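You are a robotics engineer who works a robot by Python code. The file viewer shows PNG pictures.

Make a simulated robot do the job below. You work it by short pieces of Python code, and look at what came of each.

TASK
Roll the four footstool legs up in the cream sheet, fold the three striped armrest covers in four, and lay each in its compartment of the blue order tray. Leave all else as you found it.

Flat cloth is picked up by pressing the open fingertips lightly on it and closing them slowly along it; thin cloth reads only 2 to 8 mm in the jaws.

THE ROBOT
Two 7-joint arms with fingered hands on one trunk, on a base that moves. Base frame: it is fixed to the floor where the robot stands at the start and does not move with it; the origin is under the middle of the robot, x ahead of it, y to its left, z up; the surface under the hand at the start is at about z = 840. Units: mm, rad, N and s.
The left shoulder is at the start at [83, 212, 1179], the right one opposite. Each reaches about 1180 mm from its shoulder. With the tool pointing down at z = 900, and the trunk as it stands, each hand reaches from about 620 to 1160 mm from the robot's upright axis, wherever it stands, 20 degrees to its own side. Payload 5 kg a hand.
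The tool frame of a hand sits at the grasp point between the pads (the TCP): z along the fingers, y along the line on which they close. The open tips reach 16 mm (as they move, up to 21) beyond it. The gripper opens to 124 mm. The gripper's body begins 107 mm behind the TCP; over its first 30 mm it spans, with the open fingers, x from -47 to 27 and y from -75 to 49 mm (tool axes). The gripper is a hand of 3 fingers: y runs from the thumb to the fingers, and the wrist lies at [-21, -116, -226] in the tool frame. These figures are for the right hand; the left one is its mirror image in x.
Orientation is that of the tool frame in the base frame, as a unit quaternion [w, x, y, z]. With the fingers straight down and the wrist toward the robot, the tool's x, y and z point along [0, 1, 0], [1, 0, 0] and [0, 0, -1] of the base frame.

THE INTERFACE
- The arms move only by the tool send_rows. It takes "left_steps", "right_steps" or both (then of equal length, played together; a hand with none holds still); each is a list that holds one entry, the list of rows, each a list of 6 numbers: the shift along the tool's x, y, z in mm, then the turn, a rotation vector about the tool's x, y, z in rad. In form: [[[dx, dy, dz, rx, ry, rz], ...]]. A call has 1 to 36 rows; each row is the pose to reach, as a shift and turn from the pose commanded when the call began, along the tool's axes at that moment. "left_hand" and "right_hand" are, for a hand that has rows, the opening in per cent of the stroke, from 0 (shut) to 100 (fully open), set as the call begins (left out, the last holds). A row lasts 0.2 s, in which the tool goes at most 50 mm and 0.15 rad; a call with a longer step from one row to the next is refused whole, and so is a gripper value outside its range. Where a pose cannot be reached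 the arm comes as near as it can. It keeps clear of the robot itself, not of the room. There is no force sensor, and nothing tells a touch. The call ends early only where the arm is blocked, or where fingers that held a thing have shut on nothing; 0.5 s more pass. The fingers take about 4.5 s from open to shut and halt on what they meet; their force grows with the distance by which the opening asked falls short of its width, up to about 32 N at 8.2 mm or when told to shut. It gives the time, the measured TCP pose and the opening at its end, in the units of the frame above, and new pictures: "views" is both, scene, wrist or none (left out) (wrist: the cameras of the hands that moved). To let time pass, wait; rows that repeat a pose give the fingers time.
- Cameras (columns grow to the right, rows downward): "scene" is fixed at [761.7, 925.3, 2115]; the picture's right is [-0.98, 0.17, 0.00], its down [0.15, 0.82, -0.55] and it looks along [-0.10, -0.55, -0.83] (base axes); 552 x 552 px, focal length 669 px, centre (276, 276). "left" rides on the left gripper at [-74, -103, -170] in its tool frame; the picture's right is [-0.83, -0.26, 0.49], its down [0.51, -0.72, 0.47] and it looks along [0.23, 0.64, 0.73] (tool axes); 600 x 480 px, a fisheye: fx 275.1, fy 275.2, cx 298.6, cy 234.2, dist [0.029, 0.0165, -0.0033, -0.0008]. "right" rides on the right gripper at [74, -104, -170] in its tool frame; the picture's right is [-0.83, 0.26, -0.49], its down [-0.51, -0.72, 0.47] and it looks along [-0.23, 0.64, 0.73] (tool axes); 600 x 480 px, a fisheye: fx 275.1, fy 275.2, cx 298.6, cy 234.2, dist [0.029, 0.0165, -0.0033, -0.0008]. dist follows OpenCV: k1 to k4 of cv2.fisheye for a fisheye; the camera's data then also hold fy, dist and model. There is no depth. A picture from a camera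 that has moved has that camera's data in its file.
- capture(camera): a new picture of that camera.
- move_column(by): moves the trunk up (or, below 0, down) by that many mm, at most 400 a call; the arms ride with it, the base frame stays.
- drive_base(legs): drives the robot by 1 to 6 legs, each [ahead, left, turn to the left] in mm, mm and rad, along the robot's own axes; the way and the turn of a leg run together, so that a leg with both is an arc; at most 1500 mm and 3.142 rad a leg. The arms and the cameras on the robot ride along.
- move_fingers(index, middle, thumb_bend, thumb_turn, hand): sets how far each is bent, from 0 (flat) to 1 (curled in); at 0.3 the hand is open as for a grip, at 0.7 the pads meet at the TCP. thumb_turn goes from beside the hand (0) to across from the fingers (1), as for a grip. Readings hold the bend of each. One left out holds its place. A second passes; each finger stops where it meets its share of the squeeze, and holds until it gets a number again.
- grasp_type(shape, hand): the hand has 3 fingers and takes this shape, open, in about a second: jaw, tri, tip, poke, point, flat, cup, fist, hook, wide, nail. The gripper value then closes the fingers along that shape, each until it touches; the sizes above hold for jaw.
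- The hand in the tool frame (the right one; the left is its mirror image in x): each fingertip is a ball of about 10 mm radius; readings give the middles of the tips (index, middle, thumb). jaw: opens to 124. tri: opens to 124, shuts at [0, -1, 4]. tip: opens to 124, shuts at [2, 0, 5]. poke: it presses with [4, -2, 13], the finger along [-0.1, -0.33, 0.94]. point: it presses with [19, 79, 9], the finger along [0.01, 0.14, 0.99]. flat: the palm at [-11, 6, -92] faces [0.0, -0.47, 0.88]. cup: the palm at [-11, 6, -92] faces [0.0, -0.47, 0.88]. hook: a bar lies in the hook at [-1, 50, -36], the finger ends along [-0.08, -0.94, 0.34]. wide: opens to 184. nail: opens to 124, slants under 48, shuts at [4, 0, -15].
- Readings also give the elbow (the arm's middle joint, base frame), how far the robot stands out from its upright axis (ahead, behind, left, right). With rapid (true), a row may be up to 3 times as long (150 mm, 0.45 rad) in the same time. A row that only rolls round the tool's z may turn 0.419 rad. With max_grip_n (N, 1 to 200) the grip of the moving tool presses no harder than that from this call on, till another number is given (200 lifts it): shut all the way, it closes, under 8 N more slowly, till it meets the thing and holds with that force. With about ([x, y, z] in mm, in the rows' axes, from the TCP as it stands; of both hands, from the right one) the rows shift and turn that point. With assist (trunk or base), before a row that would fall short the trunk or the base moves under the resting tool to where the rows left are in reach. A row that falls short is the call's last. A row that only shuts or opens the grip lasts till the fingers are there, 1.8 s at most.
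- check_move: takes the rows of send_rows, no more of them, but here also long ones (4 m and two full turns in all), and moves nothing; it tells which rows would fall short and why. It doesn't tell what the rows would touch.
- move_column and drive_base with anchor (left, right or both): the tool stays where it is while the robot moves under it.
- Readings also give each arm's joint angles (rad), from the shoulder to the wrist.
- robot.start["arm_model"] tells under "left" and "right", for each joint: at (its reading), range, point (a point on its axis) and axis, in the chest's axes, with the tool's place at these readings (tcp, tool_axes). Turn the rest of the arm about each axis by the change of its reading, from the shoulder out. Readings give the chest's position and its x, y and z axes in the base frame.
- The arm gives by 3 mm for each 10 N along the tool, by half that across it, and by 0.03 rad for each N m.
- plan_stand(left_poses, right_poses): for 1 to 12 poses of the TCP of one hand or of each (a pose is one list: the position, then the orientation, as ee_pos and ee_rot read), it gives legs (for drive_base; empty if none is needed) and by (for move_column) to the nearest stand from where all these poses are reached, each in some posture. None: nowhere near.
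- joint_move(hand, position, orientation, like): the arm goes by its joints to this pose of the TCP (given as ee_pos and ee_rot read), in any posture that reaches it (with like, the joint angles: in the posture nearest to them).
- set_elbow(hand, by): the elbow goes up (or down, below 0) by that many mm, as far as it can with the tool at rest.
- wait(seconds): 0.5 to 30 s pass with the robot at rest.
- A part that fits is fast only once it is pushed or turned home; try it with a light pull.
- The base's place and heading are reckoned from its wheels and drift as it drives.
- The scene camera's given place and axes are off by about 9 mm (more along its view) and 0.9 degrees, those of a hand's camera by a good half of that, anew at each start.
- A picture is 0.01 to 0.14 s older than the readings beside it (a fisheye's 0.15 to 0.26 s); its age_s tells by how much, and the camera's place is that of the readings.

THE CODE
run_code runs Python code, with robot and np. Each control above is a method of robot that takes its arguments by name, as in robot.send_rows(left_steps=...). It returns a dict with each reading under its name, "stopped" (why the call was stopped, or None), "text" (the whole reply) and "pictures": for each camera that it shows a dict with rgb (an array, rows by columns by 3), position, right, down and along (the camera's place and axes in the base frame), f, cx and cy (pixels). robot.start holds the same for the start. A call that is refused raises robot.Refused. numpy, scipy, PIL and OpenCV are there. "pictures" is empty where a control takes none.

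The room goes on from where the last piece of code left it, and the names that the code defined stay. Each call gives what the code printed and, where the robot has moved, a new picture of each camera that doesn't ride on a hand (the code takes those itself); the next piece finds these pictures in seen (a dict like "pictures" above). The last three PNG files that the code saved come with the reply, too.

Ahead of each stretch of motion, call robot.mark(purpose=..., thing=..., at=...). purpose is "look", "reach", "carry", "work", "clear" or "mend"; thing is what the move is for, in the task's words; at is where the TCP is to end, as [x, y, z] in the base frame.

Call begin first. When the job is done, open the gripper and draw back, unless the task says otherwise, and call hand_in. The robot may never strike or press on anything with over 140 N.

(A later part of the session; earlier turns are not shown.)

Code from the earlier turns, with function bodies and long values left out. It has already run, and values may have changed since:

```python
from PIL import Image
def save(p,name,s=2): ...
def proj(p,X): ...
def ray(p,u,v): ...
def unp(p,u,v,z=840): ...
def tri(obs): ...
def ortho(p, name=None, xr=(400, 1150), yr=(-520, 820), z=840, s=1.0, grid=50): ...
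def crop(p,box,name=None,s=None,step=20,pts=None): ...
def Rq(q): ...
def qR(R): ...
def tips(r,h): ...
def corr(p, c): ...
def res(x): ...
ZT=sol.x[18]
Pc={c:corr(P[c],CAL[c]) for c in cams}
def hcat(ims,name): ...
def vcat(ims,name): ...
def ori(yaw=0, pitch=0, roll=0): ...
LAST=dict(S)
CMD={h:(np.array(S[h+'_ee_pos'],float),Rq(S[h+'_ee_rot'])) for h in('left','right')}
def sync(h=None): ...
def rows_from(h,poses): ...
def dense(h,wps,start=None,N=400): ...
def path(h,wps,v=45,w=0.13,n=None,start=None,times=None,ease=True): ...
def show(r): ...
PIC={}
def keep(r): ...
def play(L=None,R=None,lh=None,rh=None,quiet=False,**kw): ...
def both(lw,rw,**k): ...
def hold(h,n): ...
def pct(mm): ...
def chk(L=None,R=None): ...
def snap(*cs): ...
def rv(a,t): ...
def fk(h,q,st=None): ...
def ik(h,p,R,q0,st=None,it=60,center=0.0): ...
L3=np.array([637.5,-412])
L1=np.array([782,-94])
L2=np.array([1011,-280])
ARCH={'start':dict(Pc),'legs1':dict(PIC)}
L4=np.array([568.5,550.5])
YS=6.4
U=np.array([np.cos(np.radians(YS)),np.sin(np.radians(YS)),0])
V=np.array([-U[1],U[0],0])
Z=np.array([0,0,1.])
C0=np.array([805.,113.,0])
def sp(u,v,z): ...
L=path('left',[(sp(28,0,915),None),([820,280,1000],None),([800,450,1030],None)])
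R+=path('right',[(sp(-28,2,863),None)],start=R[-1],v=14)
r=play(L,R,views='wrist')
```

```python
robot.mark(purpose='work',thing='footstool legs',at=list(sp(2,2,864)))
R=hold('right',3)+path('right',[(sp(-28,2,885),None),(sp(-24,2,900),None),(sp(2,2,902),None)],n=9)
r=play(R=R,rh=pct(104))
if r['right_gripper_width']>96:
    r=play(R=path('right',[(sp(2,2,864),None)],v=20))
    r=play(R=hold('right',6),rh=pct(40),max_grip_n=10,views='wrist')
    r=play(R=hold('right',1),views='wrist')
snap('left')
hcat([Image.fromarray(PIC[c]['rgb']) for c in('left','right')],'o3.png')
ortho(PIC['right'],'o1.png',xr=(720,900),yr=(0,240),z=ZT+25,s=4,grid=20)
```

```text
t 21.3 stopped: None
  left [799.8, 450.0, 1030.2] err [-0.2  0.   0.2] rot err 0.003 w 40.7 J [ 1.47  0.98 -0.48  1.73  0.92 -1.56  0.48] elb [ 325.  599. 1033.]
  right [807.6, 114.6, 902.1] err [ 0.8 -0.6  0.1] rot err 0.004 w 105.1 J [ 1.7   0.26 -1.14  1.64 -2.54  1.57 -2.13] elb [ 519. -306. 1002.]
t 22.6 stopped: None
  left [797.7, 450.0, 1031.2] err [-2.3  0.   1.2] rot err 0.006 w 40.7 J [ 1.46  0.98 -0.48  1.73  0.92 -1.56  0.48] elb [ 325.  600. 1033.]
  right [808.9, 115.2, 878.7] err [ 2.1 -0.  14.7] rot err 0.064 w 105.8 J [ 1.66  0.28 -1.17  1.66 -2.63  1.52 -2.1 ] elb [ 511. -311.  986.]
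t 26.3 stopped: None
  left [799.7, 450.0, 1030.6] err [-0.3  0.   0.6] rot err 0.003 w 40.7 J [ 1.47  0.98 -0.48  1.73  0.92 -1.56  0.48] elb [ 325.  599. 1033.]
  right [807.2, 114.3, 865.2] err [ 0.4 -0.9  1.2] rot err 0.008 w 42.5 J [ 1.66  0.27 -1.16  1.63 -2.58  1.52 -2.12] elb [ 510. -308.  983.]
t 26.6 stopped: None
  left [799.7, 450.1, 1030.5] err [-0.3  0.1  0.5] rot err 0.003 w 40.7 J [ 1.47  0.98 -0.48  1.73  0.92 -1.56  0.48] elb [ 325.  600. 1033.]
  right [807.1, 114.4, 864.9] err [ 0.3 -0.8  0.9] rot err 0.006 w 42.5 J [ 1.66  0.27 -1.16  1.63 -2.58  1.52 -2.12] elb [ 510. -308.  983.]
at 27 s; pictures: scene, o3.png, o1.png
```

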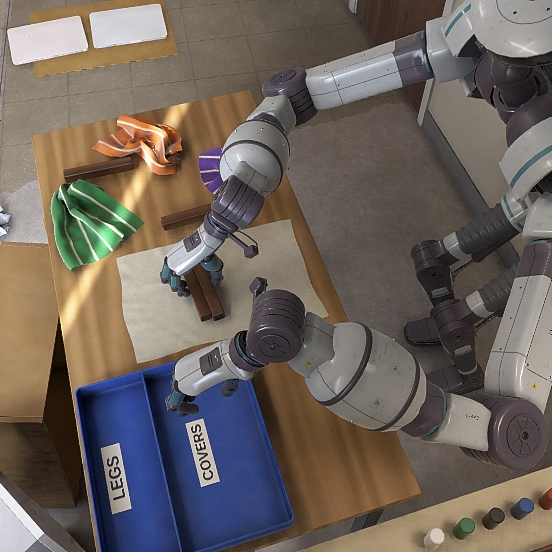

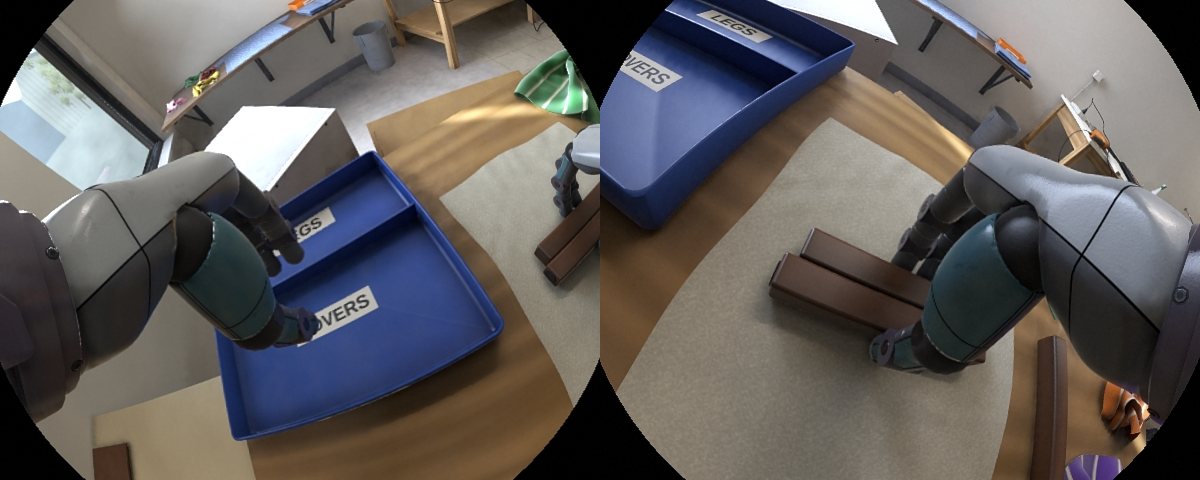

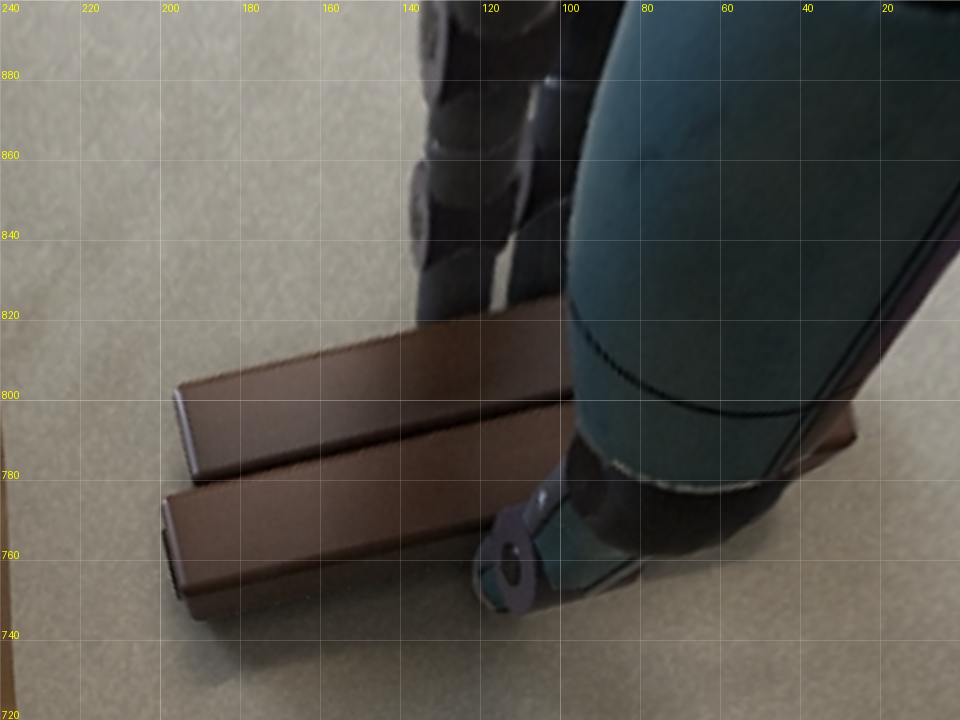

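```python
print(LAST['right_fingertips'],LAST['right_bend']); print(tips(LAST,'right').round(1))
snap('scene')
hcat([ortho(PIC[c],xr=(740,880),yr=(10,220),z=ZT+25,s=3,grid=20) for c in ('scene','left')],'o1.png')
crop(PIC['right'],(140,180,420,400),'c1.png',s=4,pts=tips(LAST,'right'))
```

```text
[[7.8, 21.4, 4.8], [-16.0, 24.0, 5.2], [0.3, -45.9, 4.4]] [0.63, 0.61, 0.5, 1.0]
[[827.5 124.5 860.2]
 [832.8 101.2 859.9]
 [761.5 109.5 860.3]]
at 27 s; pictures: o1.png, c1.png
```

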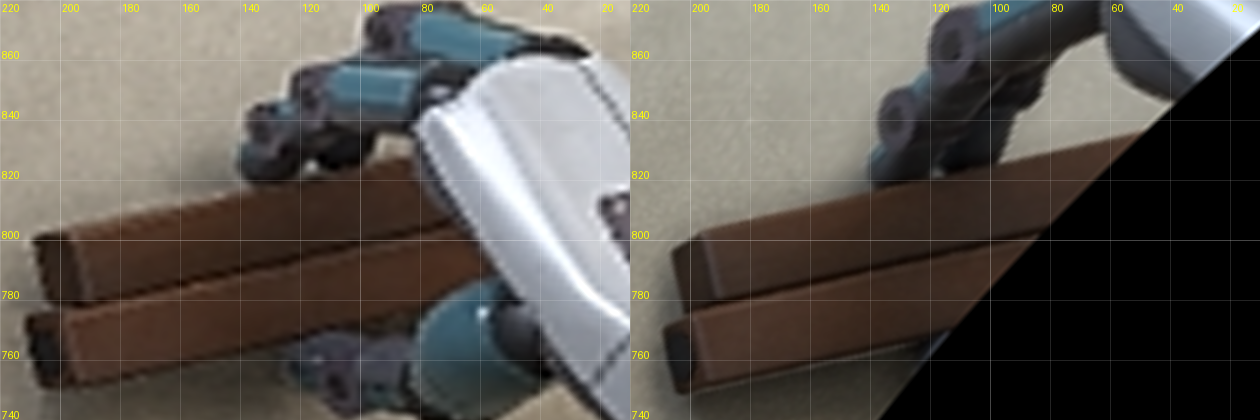

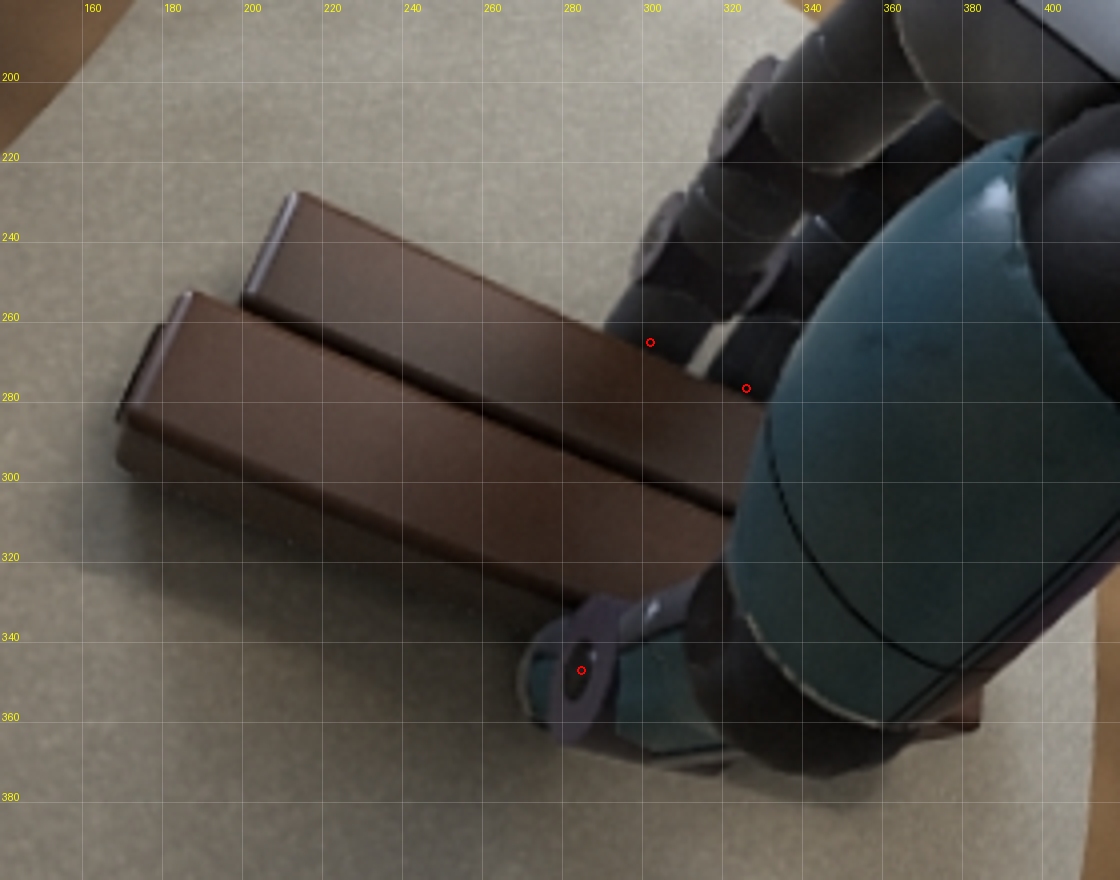

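```python
robot.mark(purpose='mend',thing='footstool legs',at=list(sp(11,1,864)))
p=CMD['right'][0]
r=play(R=path('right',[(p+[0,0,5],None),(sp(11,1,869),ori(YS-7)),(sp(11,1,864),None)],times=[1,3,1],n=6),views='wrist')
ortho(PIC['right'],'o1.png',xr=(720,900),yr=(0,240),z=ZT+25,s=4,grid=20)
```

```text
t 28.4 stopped: None
  left [799.7, 450.0, 1030.6] err [-0.3  0.   0.6] rot err 0.003 w 40.7 J [ 1.46  0.98 -0.48  1.73  0.92 -1.56  0.48] elb [ 325.  600. 1034.]
  right [816.2, 115.1, 864.6] err [ 0.4 -0.1  0.6] rot err 0.003 w 42.9 J [ 1.7   0.25 -1.21  1.59 -2.59  1.56 -1.99] elb [ 519. -299.  998.]
at 28 s; pictures: scene, o1.png
```

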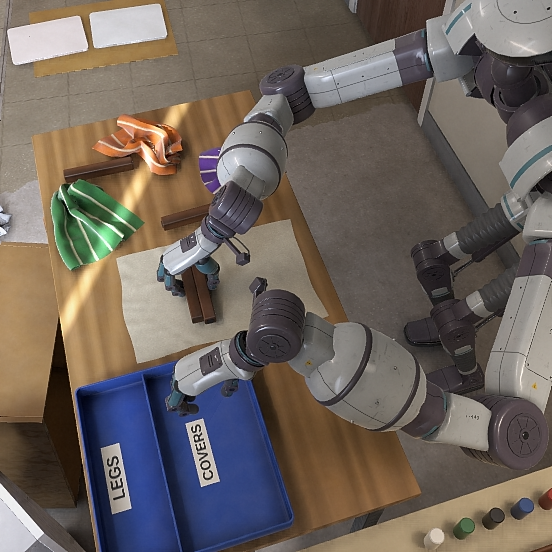

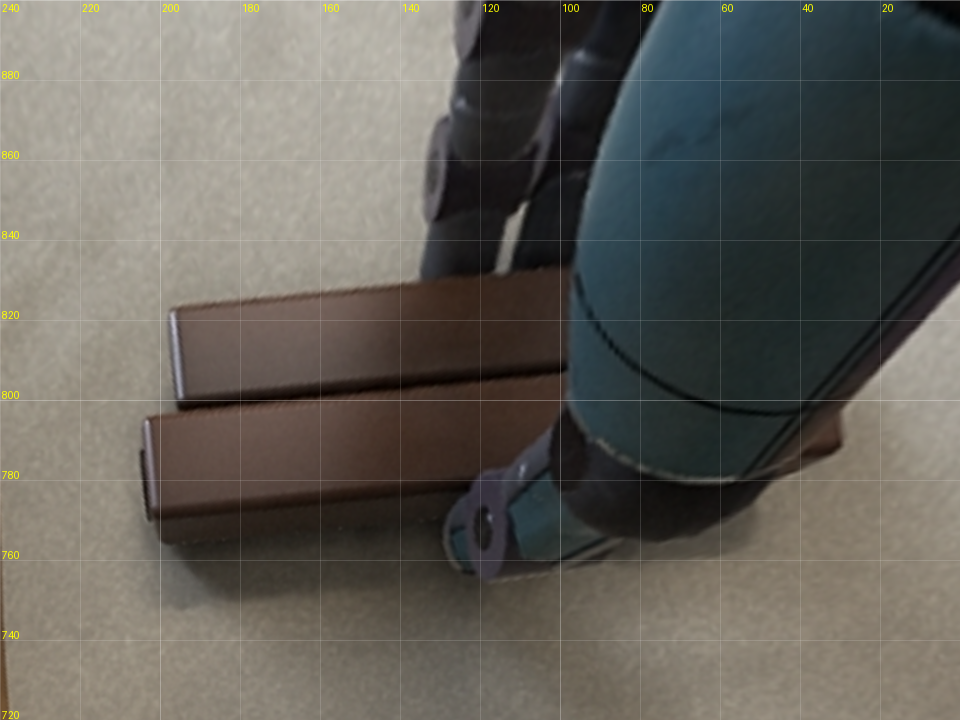

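```python
robot.mark(purpose='clear',thing='footstool legs',at=list(sp(11,1,930)))
r=play(R=hold('right',4),rh=pct(82),quiet=True)
print(r['right_fingertips'])
r=play(R=path('right',[(sp(11,1,915),None)],v=30,ease=False),quiet=True)
robot.mark(purpose='reach',thing='footstool leg',at=[1011,-280,861])
R=path('right',[([880,-20,965],ori(-30)),([1000,-250,965],ori(-78)),([*L2,935],ori(-84.7))])
chk(R=R)
r=play(R=R,rh=pct(46),views='wrist')
hcat([ortho(PIC['right'],xr=(900,1130),yr=(-370,-190),z=ZT+25,s=4,grid=20)],'o1.png')
save(PIC['right'],'o3.png',1.5)
```

```text
[[8.5, 50.1, 4.5], [-14.9, 51.2, 5.4], [0.0, -51.6, 4.5]]
every row is in reach
right fingertips at the last pose, as now bent (base frame): [[1025.0, -329.0, 931.0], [1001.0, -333.0, 931.0], [1006.0, -229.0, 932.0]]
t 35.1 stopped: None
  left [800.0, 450.0, 1030.4] err [0.  0.  0.4] rot err 0.003 w 40.7 J [ 1.46  0.98 -0.48  1.73  0.92 -1.56  0.49] elb [ 325.  600. 1034.]
  right [1011.1, -281.3, 936.2] err [ 0.1 -1.3  1.2] rot err 0.004 w 45.5 J [ 2.05  0.25 -1.41  0.62 -2.36  1.76 -1.37] elb [ 555. -294. 1153.]
at 35 s; pictures: scene, o1.png, o3.png
```

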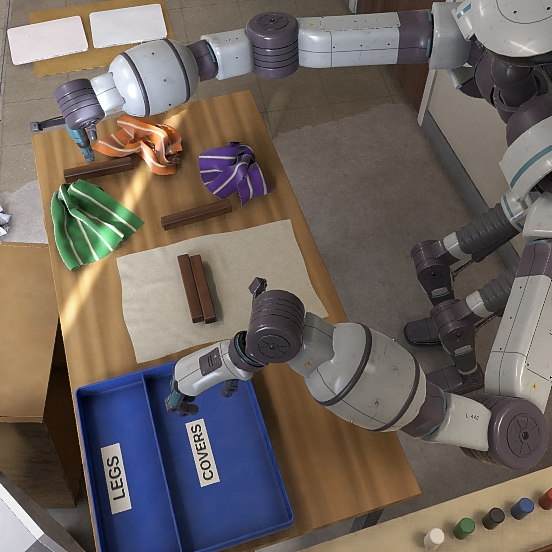

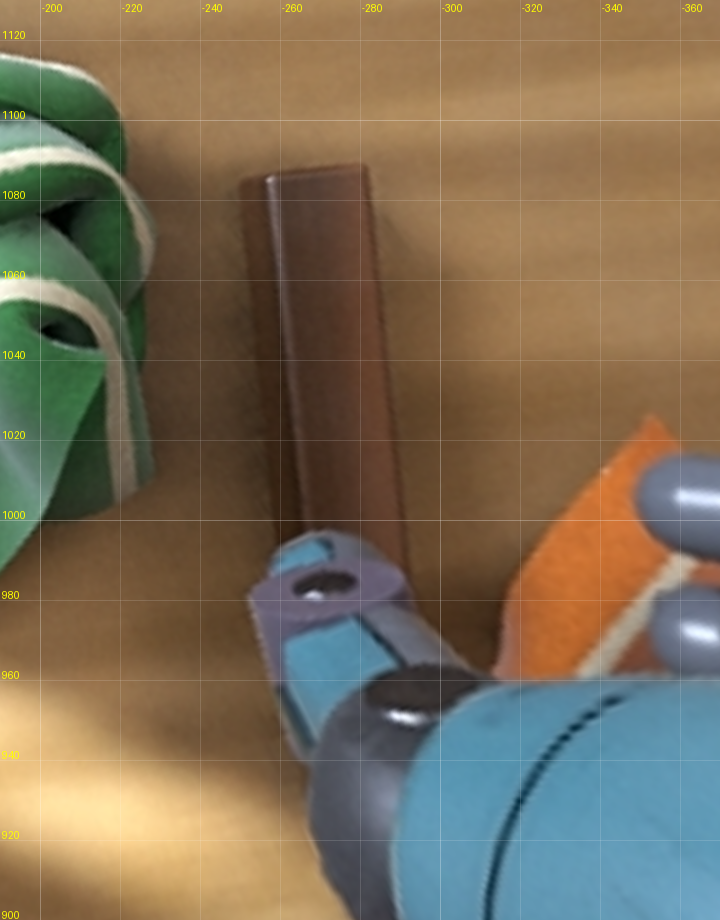

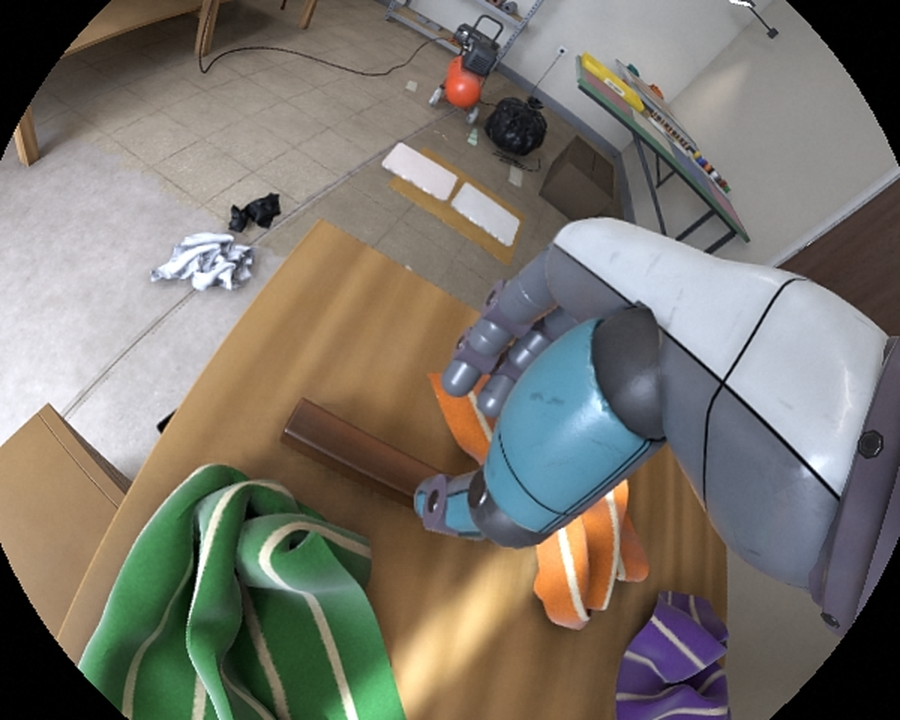

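```python
ARCH['l2']=dict(PIC)
r=play(R=path('right',[([1006,-277.5,900],None),([1006,-277.5,861],None)],v=24),rh=pct(42))
r=play(R=hold('right',1),rh=0,max_grip_n=15,views='wrist')
print(r['right_fingertips'])
save(PIC['right'],'o3.png',1.5)
```

```text
t 36.4 stopped: None
  left [799.9, 450.1, 1030.3] err [-0.1  0.1  0.3] rot err 0.003 w 40.7 J [ 1.46  0.98 -0.48  1.73  0.92 -1.56  0.49] elb [ 325.  600. 1034.]
  right [1006.3, -277.7, 861.3] err [ 0.3 -0.2  0.3] rot err 0.002 w 42.5 J [ 1.97  0.24 -1.43  0.62 -2.36  1.7  -1.31] elb [ 551. -293. 1116.]
t 38.1 stopped: None
  left [799.9, 450.1, 1030.3] err [-0.1  0.1  0.3] rot err 0.003 w 40.7 J [ 1.46  0.98 -0.48  1.73  0.92 -1.56  0.49] elb [ 325.  600. 1034.]
  right [1006.4, -277.4, 861.8] err [0.4 0.1 0.8] rot err 0.002 w 22.6 J [ 1.97  0.24 -1.43  0.63 -2.36  1.7  -1.31] elb [ 551. -293. 1116.]
[[8.3, 17.8, 4.5], [-14.9, 19.1, 4.9], [0.1, -21.8, 3.0]]
at 38 s; pictures: scene, o3.png
```

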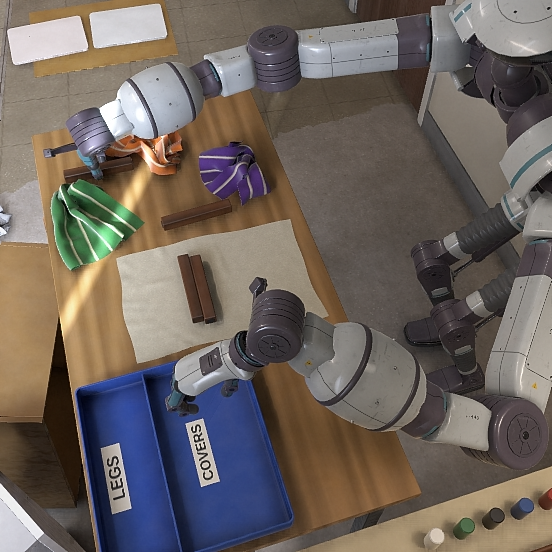

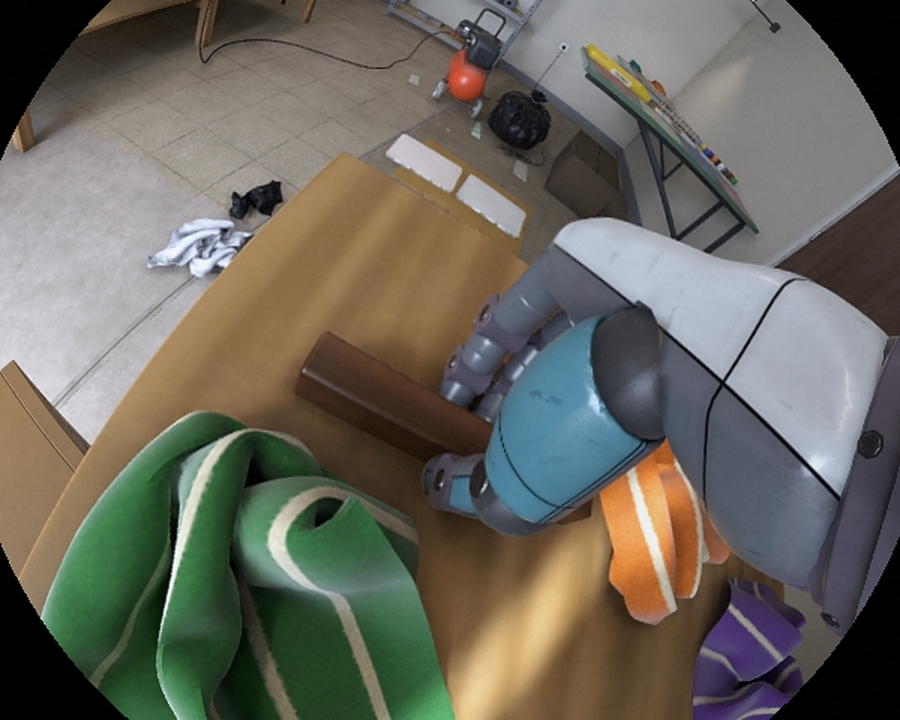

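```python
n1=np.array([-np.sin(np.radians(9.9)),np.cos(np.radians(9.9))])
tg=L1+54*n1
robot.mark(purpose='carry',thing='footstool leg',at=[*tg,863])
R=path('right',[([1003,-277,925],None),([930,-220,952],None),([790,-60,935],ori(-80.1)),([*tg,897],None)])
chk(R=R)
r=play(R=R,views='wrist')
hcat([ortho(PIC['right'],xr=(670,900),yr=(-150,20),z=z,s=4,grid=20) for z in (ZT+25,ZT+25+36)],'o1.png')
save(PIC['right'],'o3.png',1.5)
```

```text
every row is in reach
right fingertips at the last pose, as now bent (base frame): [[784.0, -57.0, 892.0], [762.0, -62.0, 892.0], [769.0, -19.0, 894.0]]
t 41.0 stopped: None
  left [799.8, 450.0, 1030.5] err [-0.2  0.   0.5] rot err 0.003 w 40.7 J [ 1.46  0.98 -0.48  1.73  0.92 -1.56  0.48] elb [ 325.  599. 1033.]
  right [772.8, -41.3, 897.4] err [ 0.1 -0.5  0.4] rot err 0.005 w 21.8 J [ 2.35  0.26 -2.02  1.54 -1.65  1.76 -0.52] elb [ 544. -302. 1274.]
at 41 s; pictures: scene, o1.png, o3.png
```

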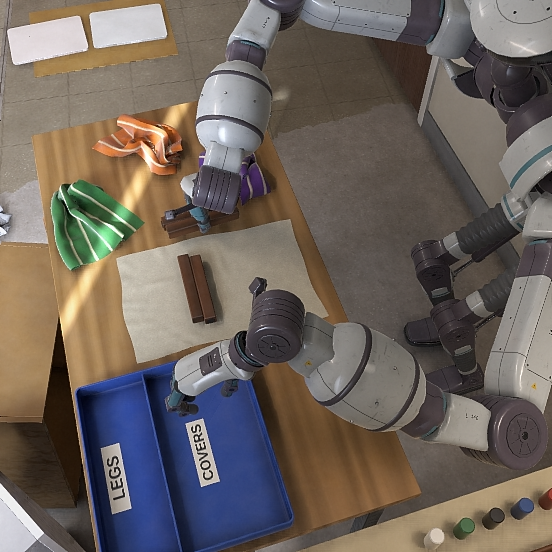

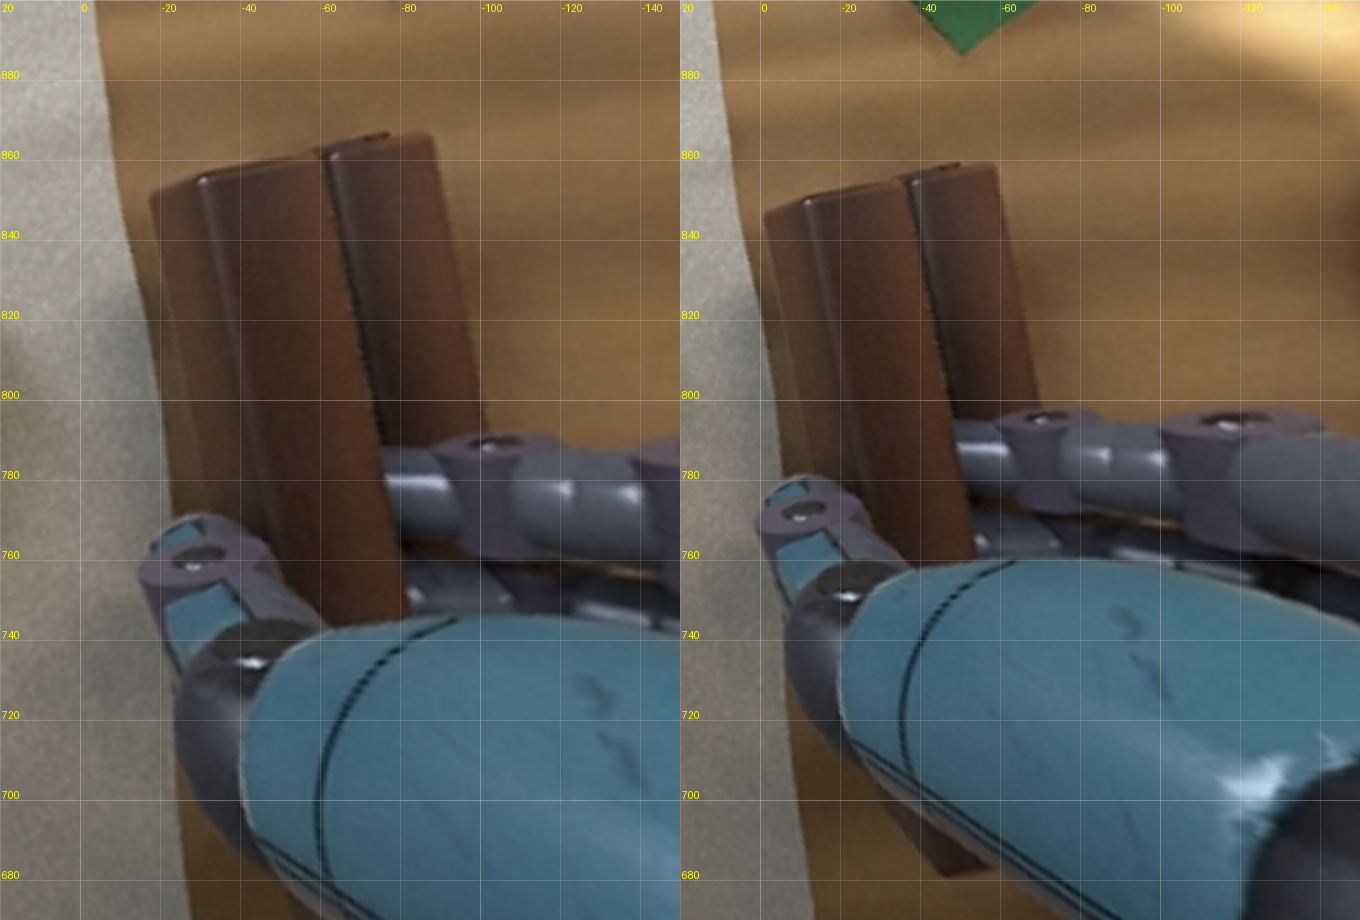

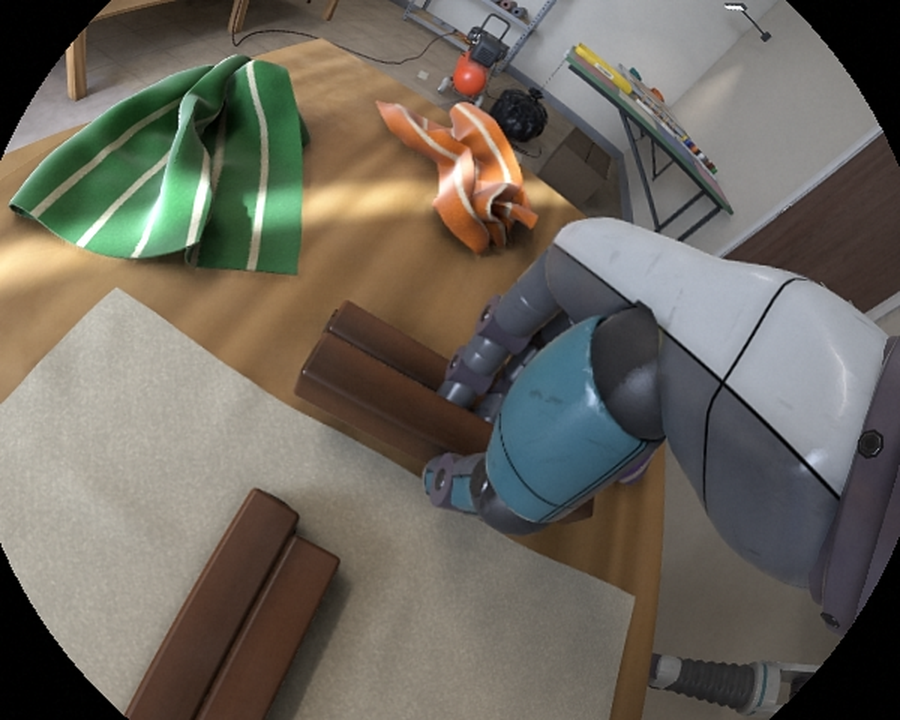

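```python
a1=np.array([n1[1],-n1[0]])
tg2=tg+3*a1+1*n1
r=play(R=path('right',[([*tg2,863],None)],v=14),quiet=True)
r=play(R=hold('right',1),rh=pct(31),quiet=True); print(r['right_gripper_width'],r['right_fingertips'])
mid=tg2-27*n1
robot.mark(purpose='reach',thing='footstool legs',at=[*mid,861])
r=play(R=path('right',[([*tg2,892],None)],v=20,ease=False),quiet=True)
r=play(R=path('right',[([*tg2,898],None),([*mid,898],None)],n=10),rh=pct(104),views='wrist')
print(r['right_fingertips']); print(tips(r,'right').round())
hcat([ortho(PIC[c],xr=(670,900),yr=(-150,20),z=ZT+25,s=4,grid=20) for c in ('right','scene')],'o1.png')
```

```text
30.3 [[7.3, 22.7, 4.5], [-15.6, 20.9, 1.7], [0.2, -25.0, 3.0]]
t 46.9 stopped: None
  left [799.8, 449.9, 1030.1] err [-0.2 -0.1  0.1] rot err 0.003 w 40.7 J [ 1.46  0.98 -0.48  1.73  0.92 -1.56  0.48] elb [ 325.  599. 1033.]
  right [780.3, -65.9, 898.7] err [0.2 0.  0.7] rot err 0.005 w 103.2 J [ 2.35  0.3  -2.02  1.55 -1.67  1.76 -0.55] elb [ 540. -322. 1273.]
[[8.3, 60.7, 4.3], [-15.4, 60.6, 5.3], [-1.3, -62.8, 3.3]]
[[ 799. -124.  895.]
 [ 775. -128.  894.]
 [ 769.   -4.  895.]]
at 47 s; pictures: scene, o1.png
```

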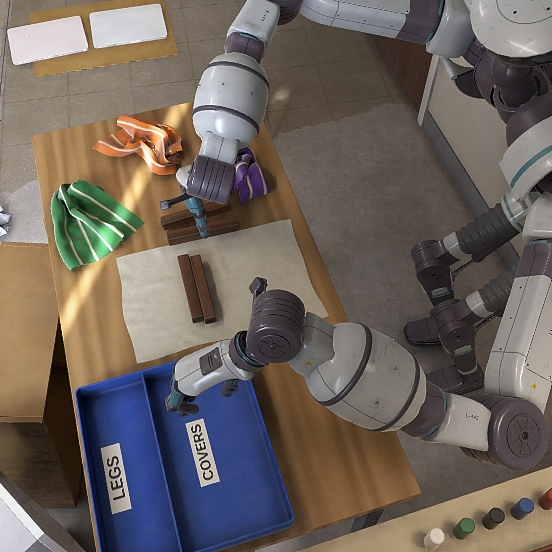

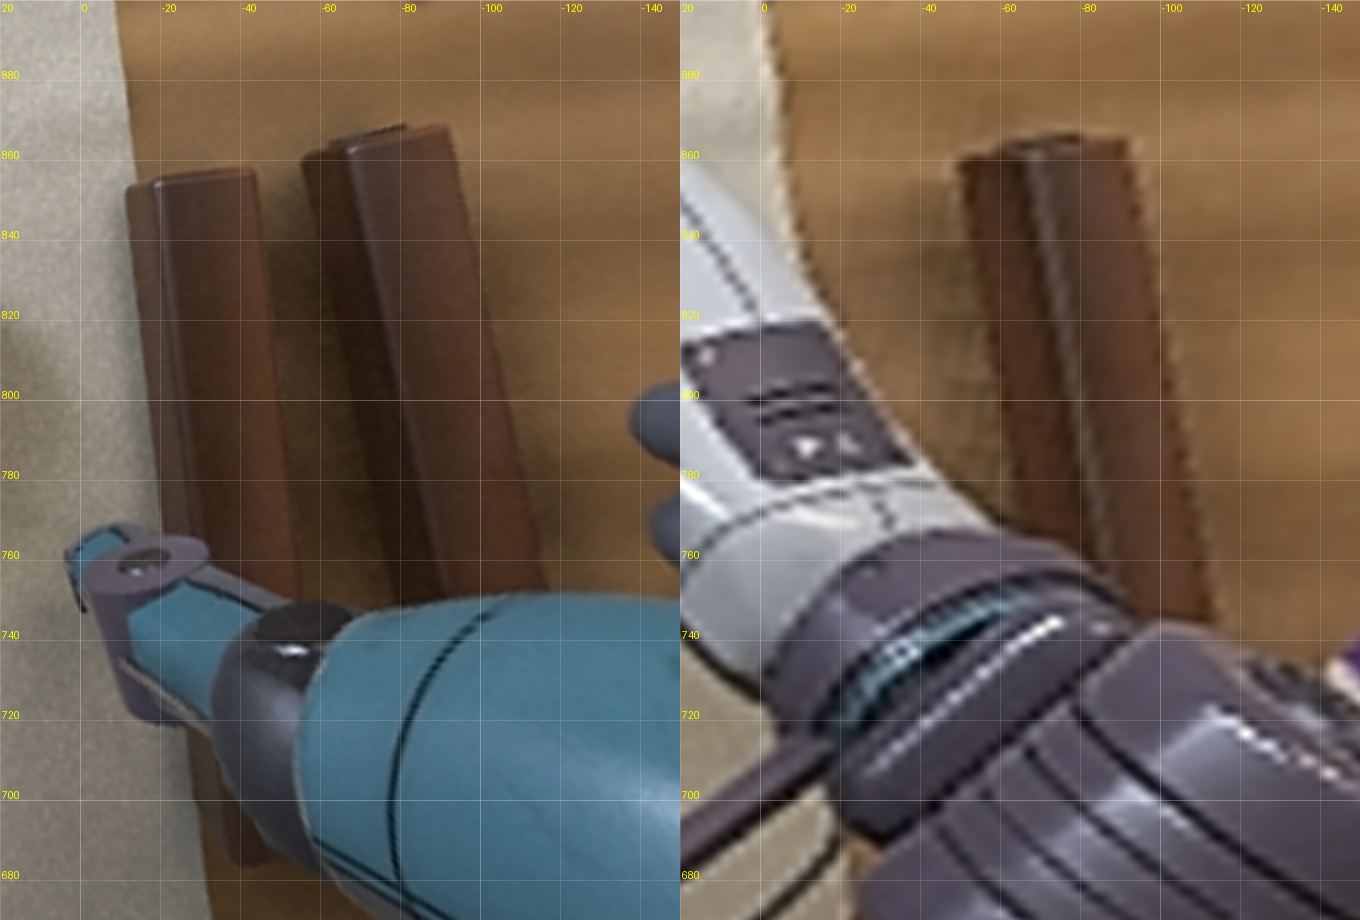

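```python
mid2=mid-2.5*n1
r=play(R=path('right',[([*mid2,880],None),([*mid2,862],None)],v=14))
r=play(R=hold('right',8),rh=pct(30),max_grip_n=18,views='wrist')
r=play(R=hold('right',1),views='wrist')
print(r['right_fingertips']); print(tips(r,'right').round())
snap('scene')
hcat([ortho(PIC[c],xr=(670,900),yr=(-150,20),z=ZT+25,s=4,grid=20) for c in ('right','scene')],'o1.png')
save(PIC['right'],'o3.png',1.5)
```

```text
t 48.2 stopped: None
  left [799.8, 449.9, 1030.1] err [-0.2 -0.1  0.1] rot err 0.003 w 40.7 J [ 1.47  0.98 -0.48  1.73  0.92 -1.56  0.48] elb [ 326.  599. 1032.]
  right [781.3, -68.8, 862.3] err [ 0.7 -0.4  0.3] rot err 0.006 w 103.2 J [ 2.32  0.29 -2.05  1.54 -1.69  1.72 -0.53] elb [ 544. -317. 1256.]
t 54.8 stopped: None
  left [799.8, 449.9, 1030.1] err [-0.2 -0.1  0.1] rot err 0.003 w 40.7 J [ 1.47  0.98 -0.48  1.73  0.92 -1.56  0.48] elb [ 326.  599. 1032.]
  right [781.3, -68.7, 862.3] err [ 0.7 -0.3  0.3] rot err 0.003 w 45.1 J [ 2.32  0.29 -2.05  1.54 -1.69  1.72 -0.54] elb [ 544. -318. 1256.]
t 55.1 stopped: None
  left [799.8, 449.9, 1030.1] err [-0.2 -0.1  0.1] rot err 0.003 w 40.7 J [ 1.47  0.98 -0.48  1.73  0.92 -1.56  0.48] elb [ 326.  599. 1032.]
  right [781.3, -68.7, 862.3] err [ 0.7 -0.3  0.3] rot err 0.003 w 45.1 J [ 2.32  0.29 -2.05  1.54 -1.69  1.72 -0.54] elb [ 544. -318. 1256.]
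[[8.0, 32.3, 5.1], [-16.1, 30.7, 5.4], [0.0, -34.5, 3.2]]
[[ 795.  -99.  857.]
 [ 771. -102.  857.]
 [ 775.  -35.  859.]]
at 55 s; pictures: scene, o1.png, o3.png
```

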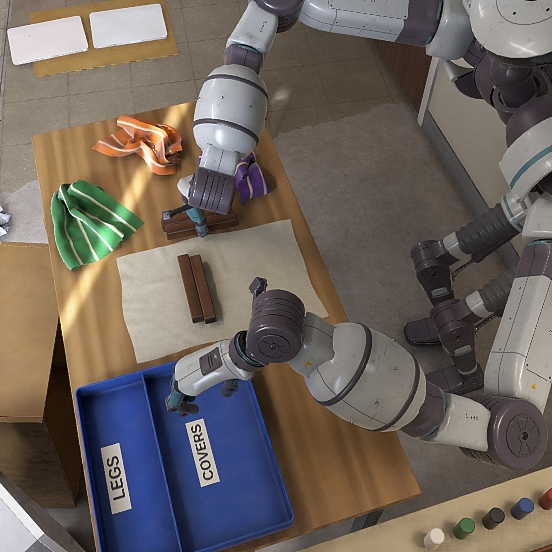

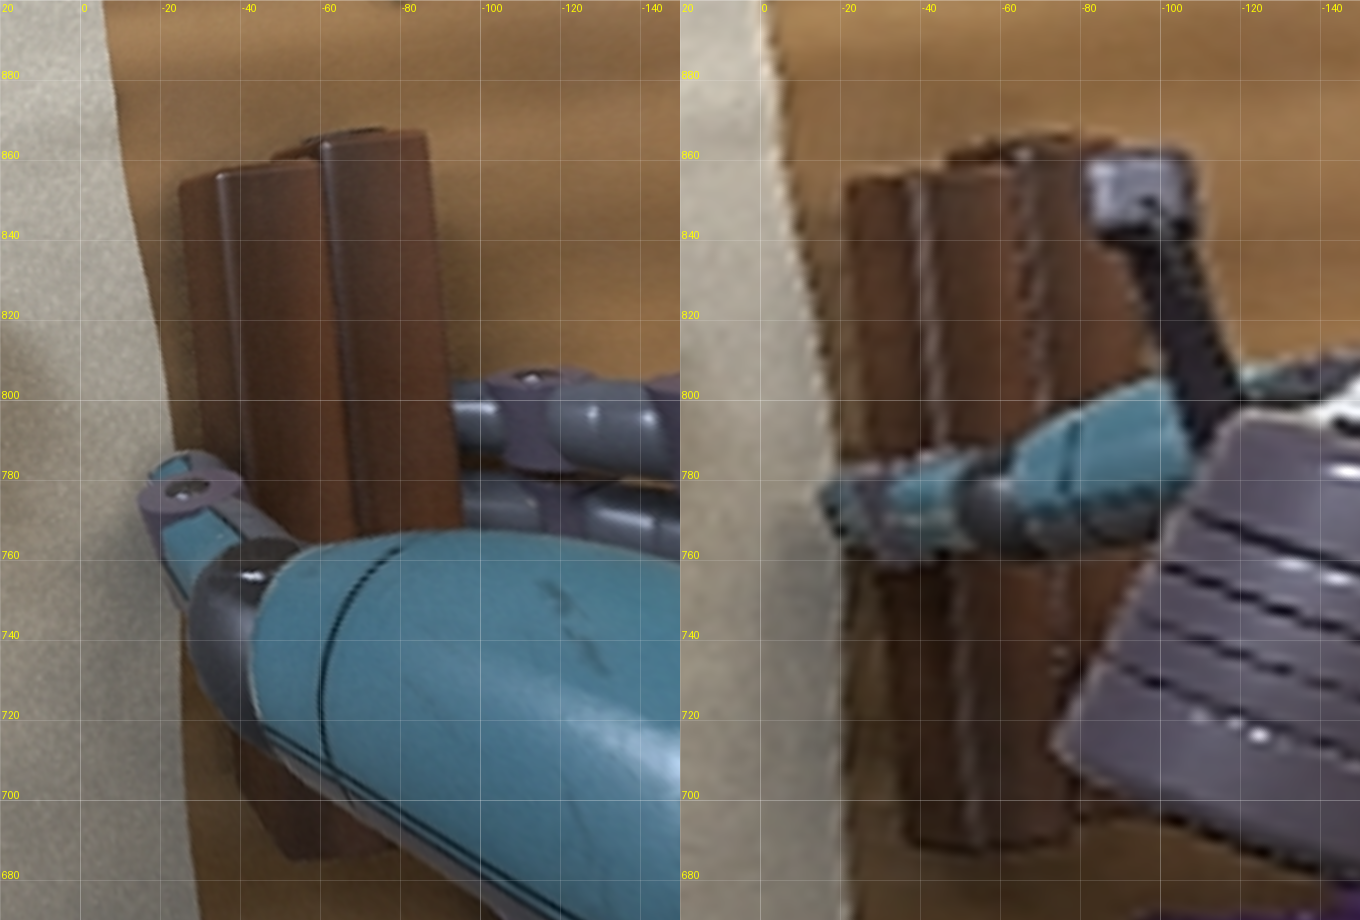

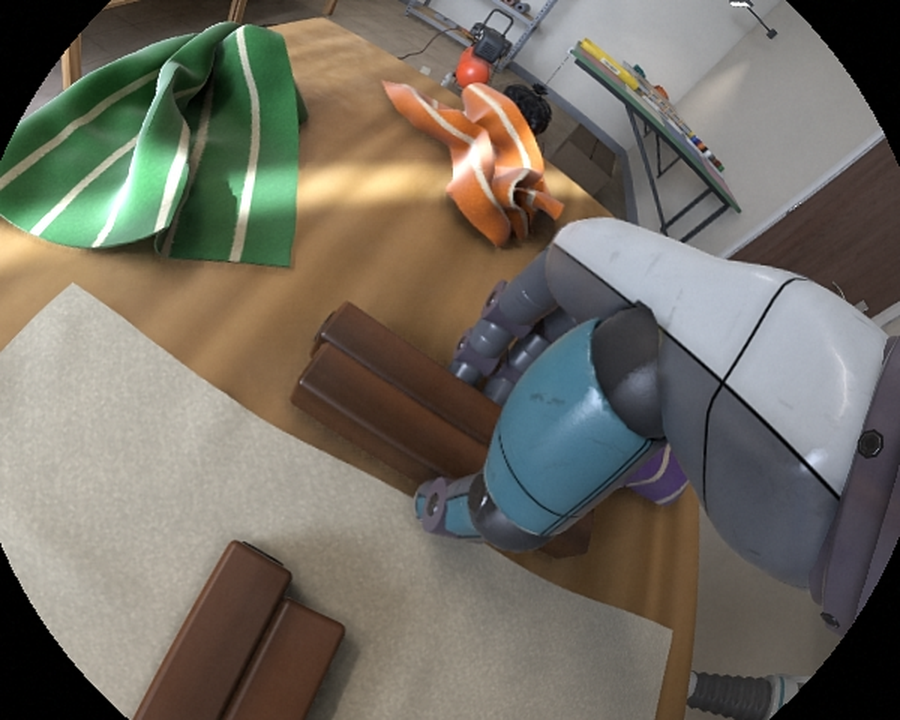

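```python
robot.mark(purpose='carry',thing='footstool legs',at=list(sp(2.5,5,888)))
R=path('right',[([781,-68,915],None),([790,-20,940],ori(-50)),(sp(2.5,-10,930),ori(2)),(sp(2.5,5,903),ori(10.7))],v=35,w=.11)
chk(R=R)
r=play(R=R,views='wrist')
snap('scene','left')
hcat([ortho(PIC['right'],xr=(740,880),yr=(100,220),z=z,s=4,grid=20) for z in (ZT+26,ZT+25+41)],'o1.png')
hcat([crop(PIC['left'],(480,150,600,300),s=5,step=0),crop(PIC['right'],(140,180,420,400),s=3,step=0)],'o2.png')
```

```text
every row is in reach
right fingertips at the last pose, as now bent (base frame): [[837.0, 132.0, 898.0], [841.0, 108.0, 898.0], [773.0, 112.0, 900.0]]
t 59.5 stopped: None
  left [799.8, 449.9, 1030.2] err [-0.2 -0.1  0.2] rot err 0.003 w 40.7 J [ 1.46  0.98 -0.48  1.73  0.92 -1.56  0.48] elb [ 325.  599. 1034.]
  right [807.8, 118.2, 902.7] err [ 0.9 -0.  -0.3] rot err 0.006 w 44.0 J [ 2.35  0.28 -1.99  1.64 -2.04  1.   -1.73] elb [ 542. -311. 1276.]
at 60 s; pictures: scene, o1.png, o2.png
```

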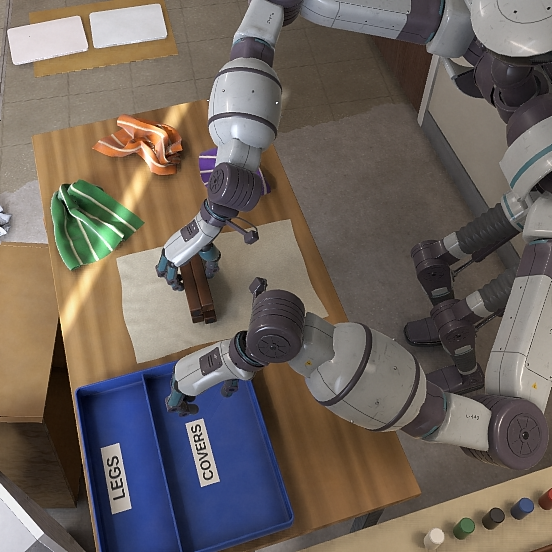

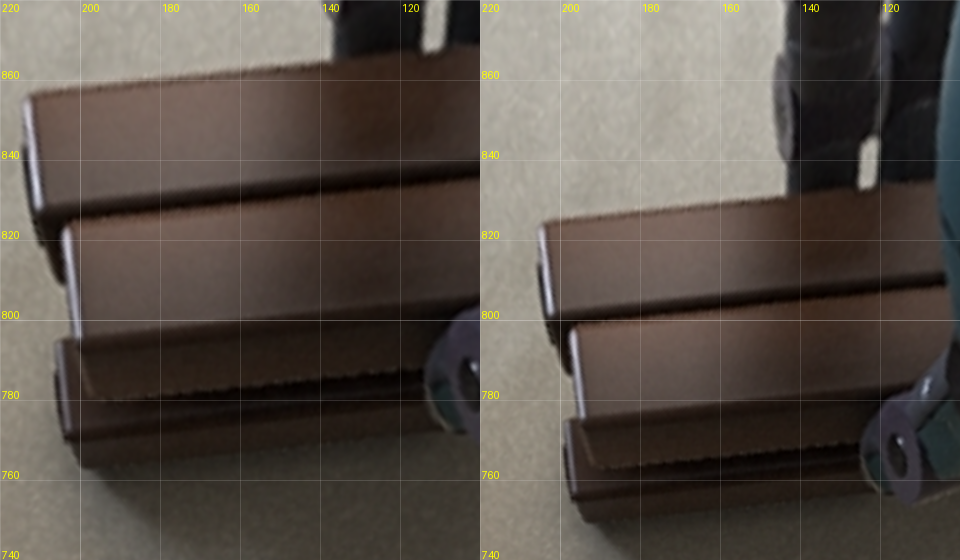

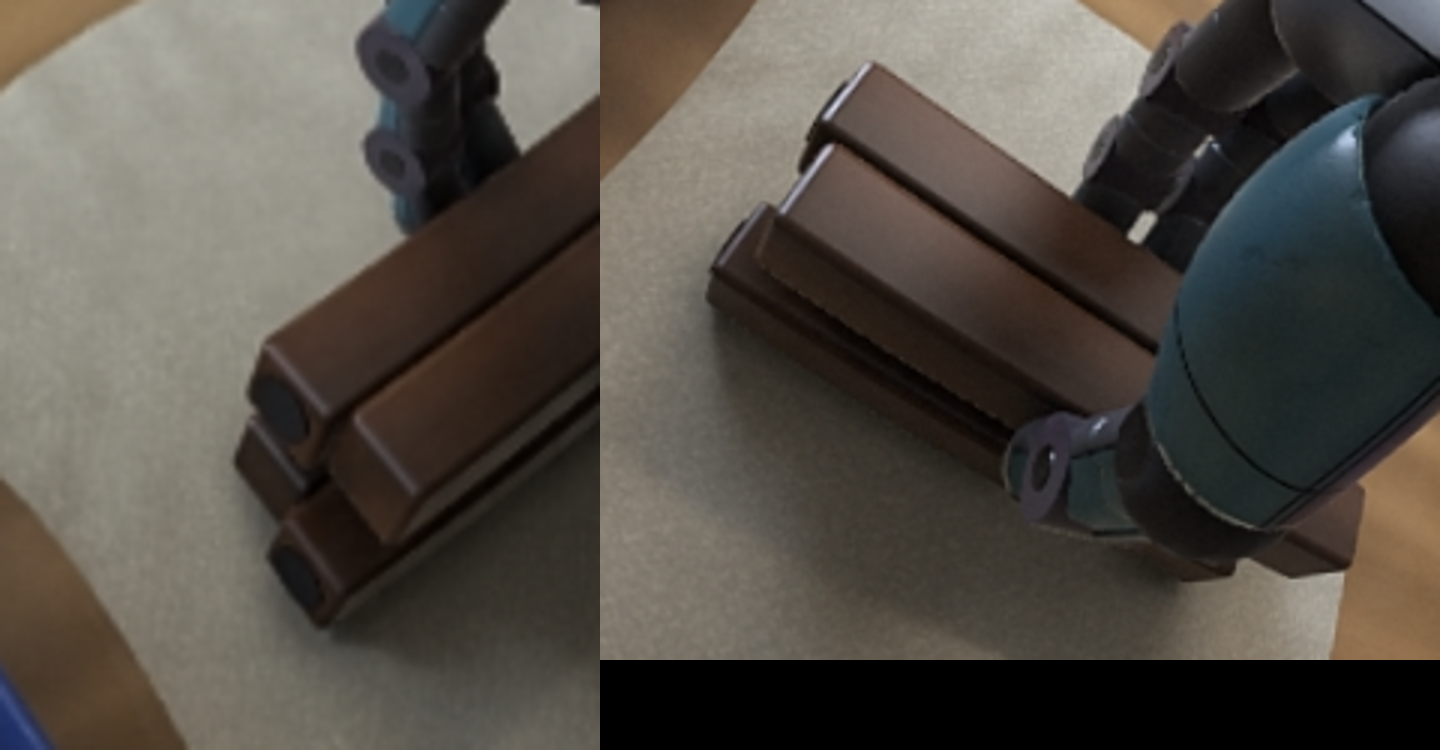

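```python
r=play(R=path('right',[(sp(-0.5,5,895),None),(sp(-0.5,5,888),None)],v=6))
robot.mark(purpose='clear',thing='footstool legs',at=list(sp(0,5,950)))
r=play(R=hold('right',2),rh=pct(64),views='wrist')
print(r['right_fingertips'])
snap('scene','left')
hcat([crop(PIC['left'],(480,150,600,300),s=5,step=0),crop(PIC['right'],(140,180,420,400),s=3,step=0)],'o2.png')
```

```text
t 63.2 stopped: None
  left [799.6, 449.9, 1030.2] err [-0.4 -0.1  0.2] rot err 0.003 w 40.7 J [ 1.46  0.98 -0.48  1.73  0.92 -1.56  0.48] elb [ 325.  599. 1034.]
  right [804.8, 117.5, 888.7] err [ 0.9 -0.4  0.7] rot err 0.007 w 44.0 J [ 2.34  0.28 -2.    1.65 -2.07  1.   -1.71] elb [ 544. -312. 1268.]
t 64.8 stopped: None
  left [799.8, 449.9, 1030.2] err [-0.2 -0.1  0.2] rot err 0.003 w 40.7 J [ 1.46  0.98 -0.48  1.73  0.92 -1.56  0.48] elb [ 325.  599. 1034.]
  right [804.8, 117.2, 888.1] err [ 0.9 -0.7  0.1] rot err 0.006 w 64.0 J [ 2.34  0.28 -2.    1.65 -2.07  1.   -1.71] elb [ 544. -312. 1267.]
[[9.3, 42.4, 4.9], [-15.0, 40.6, 5.3], [-0.4, -42.9, 3.5]]
at 65 s; pictures: scene, o2.png
```

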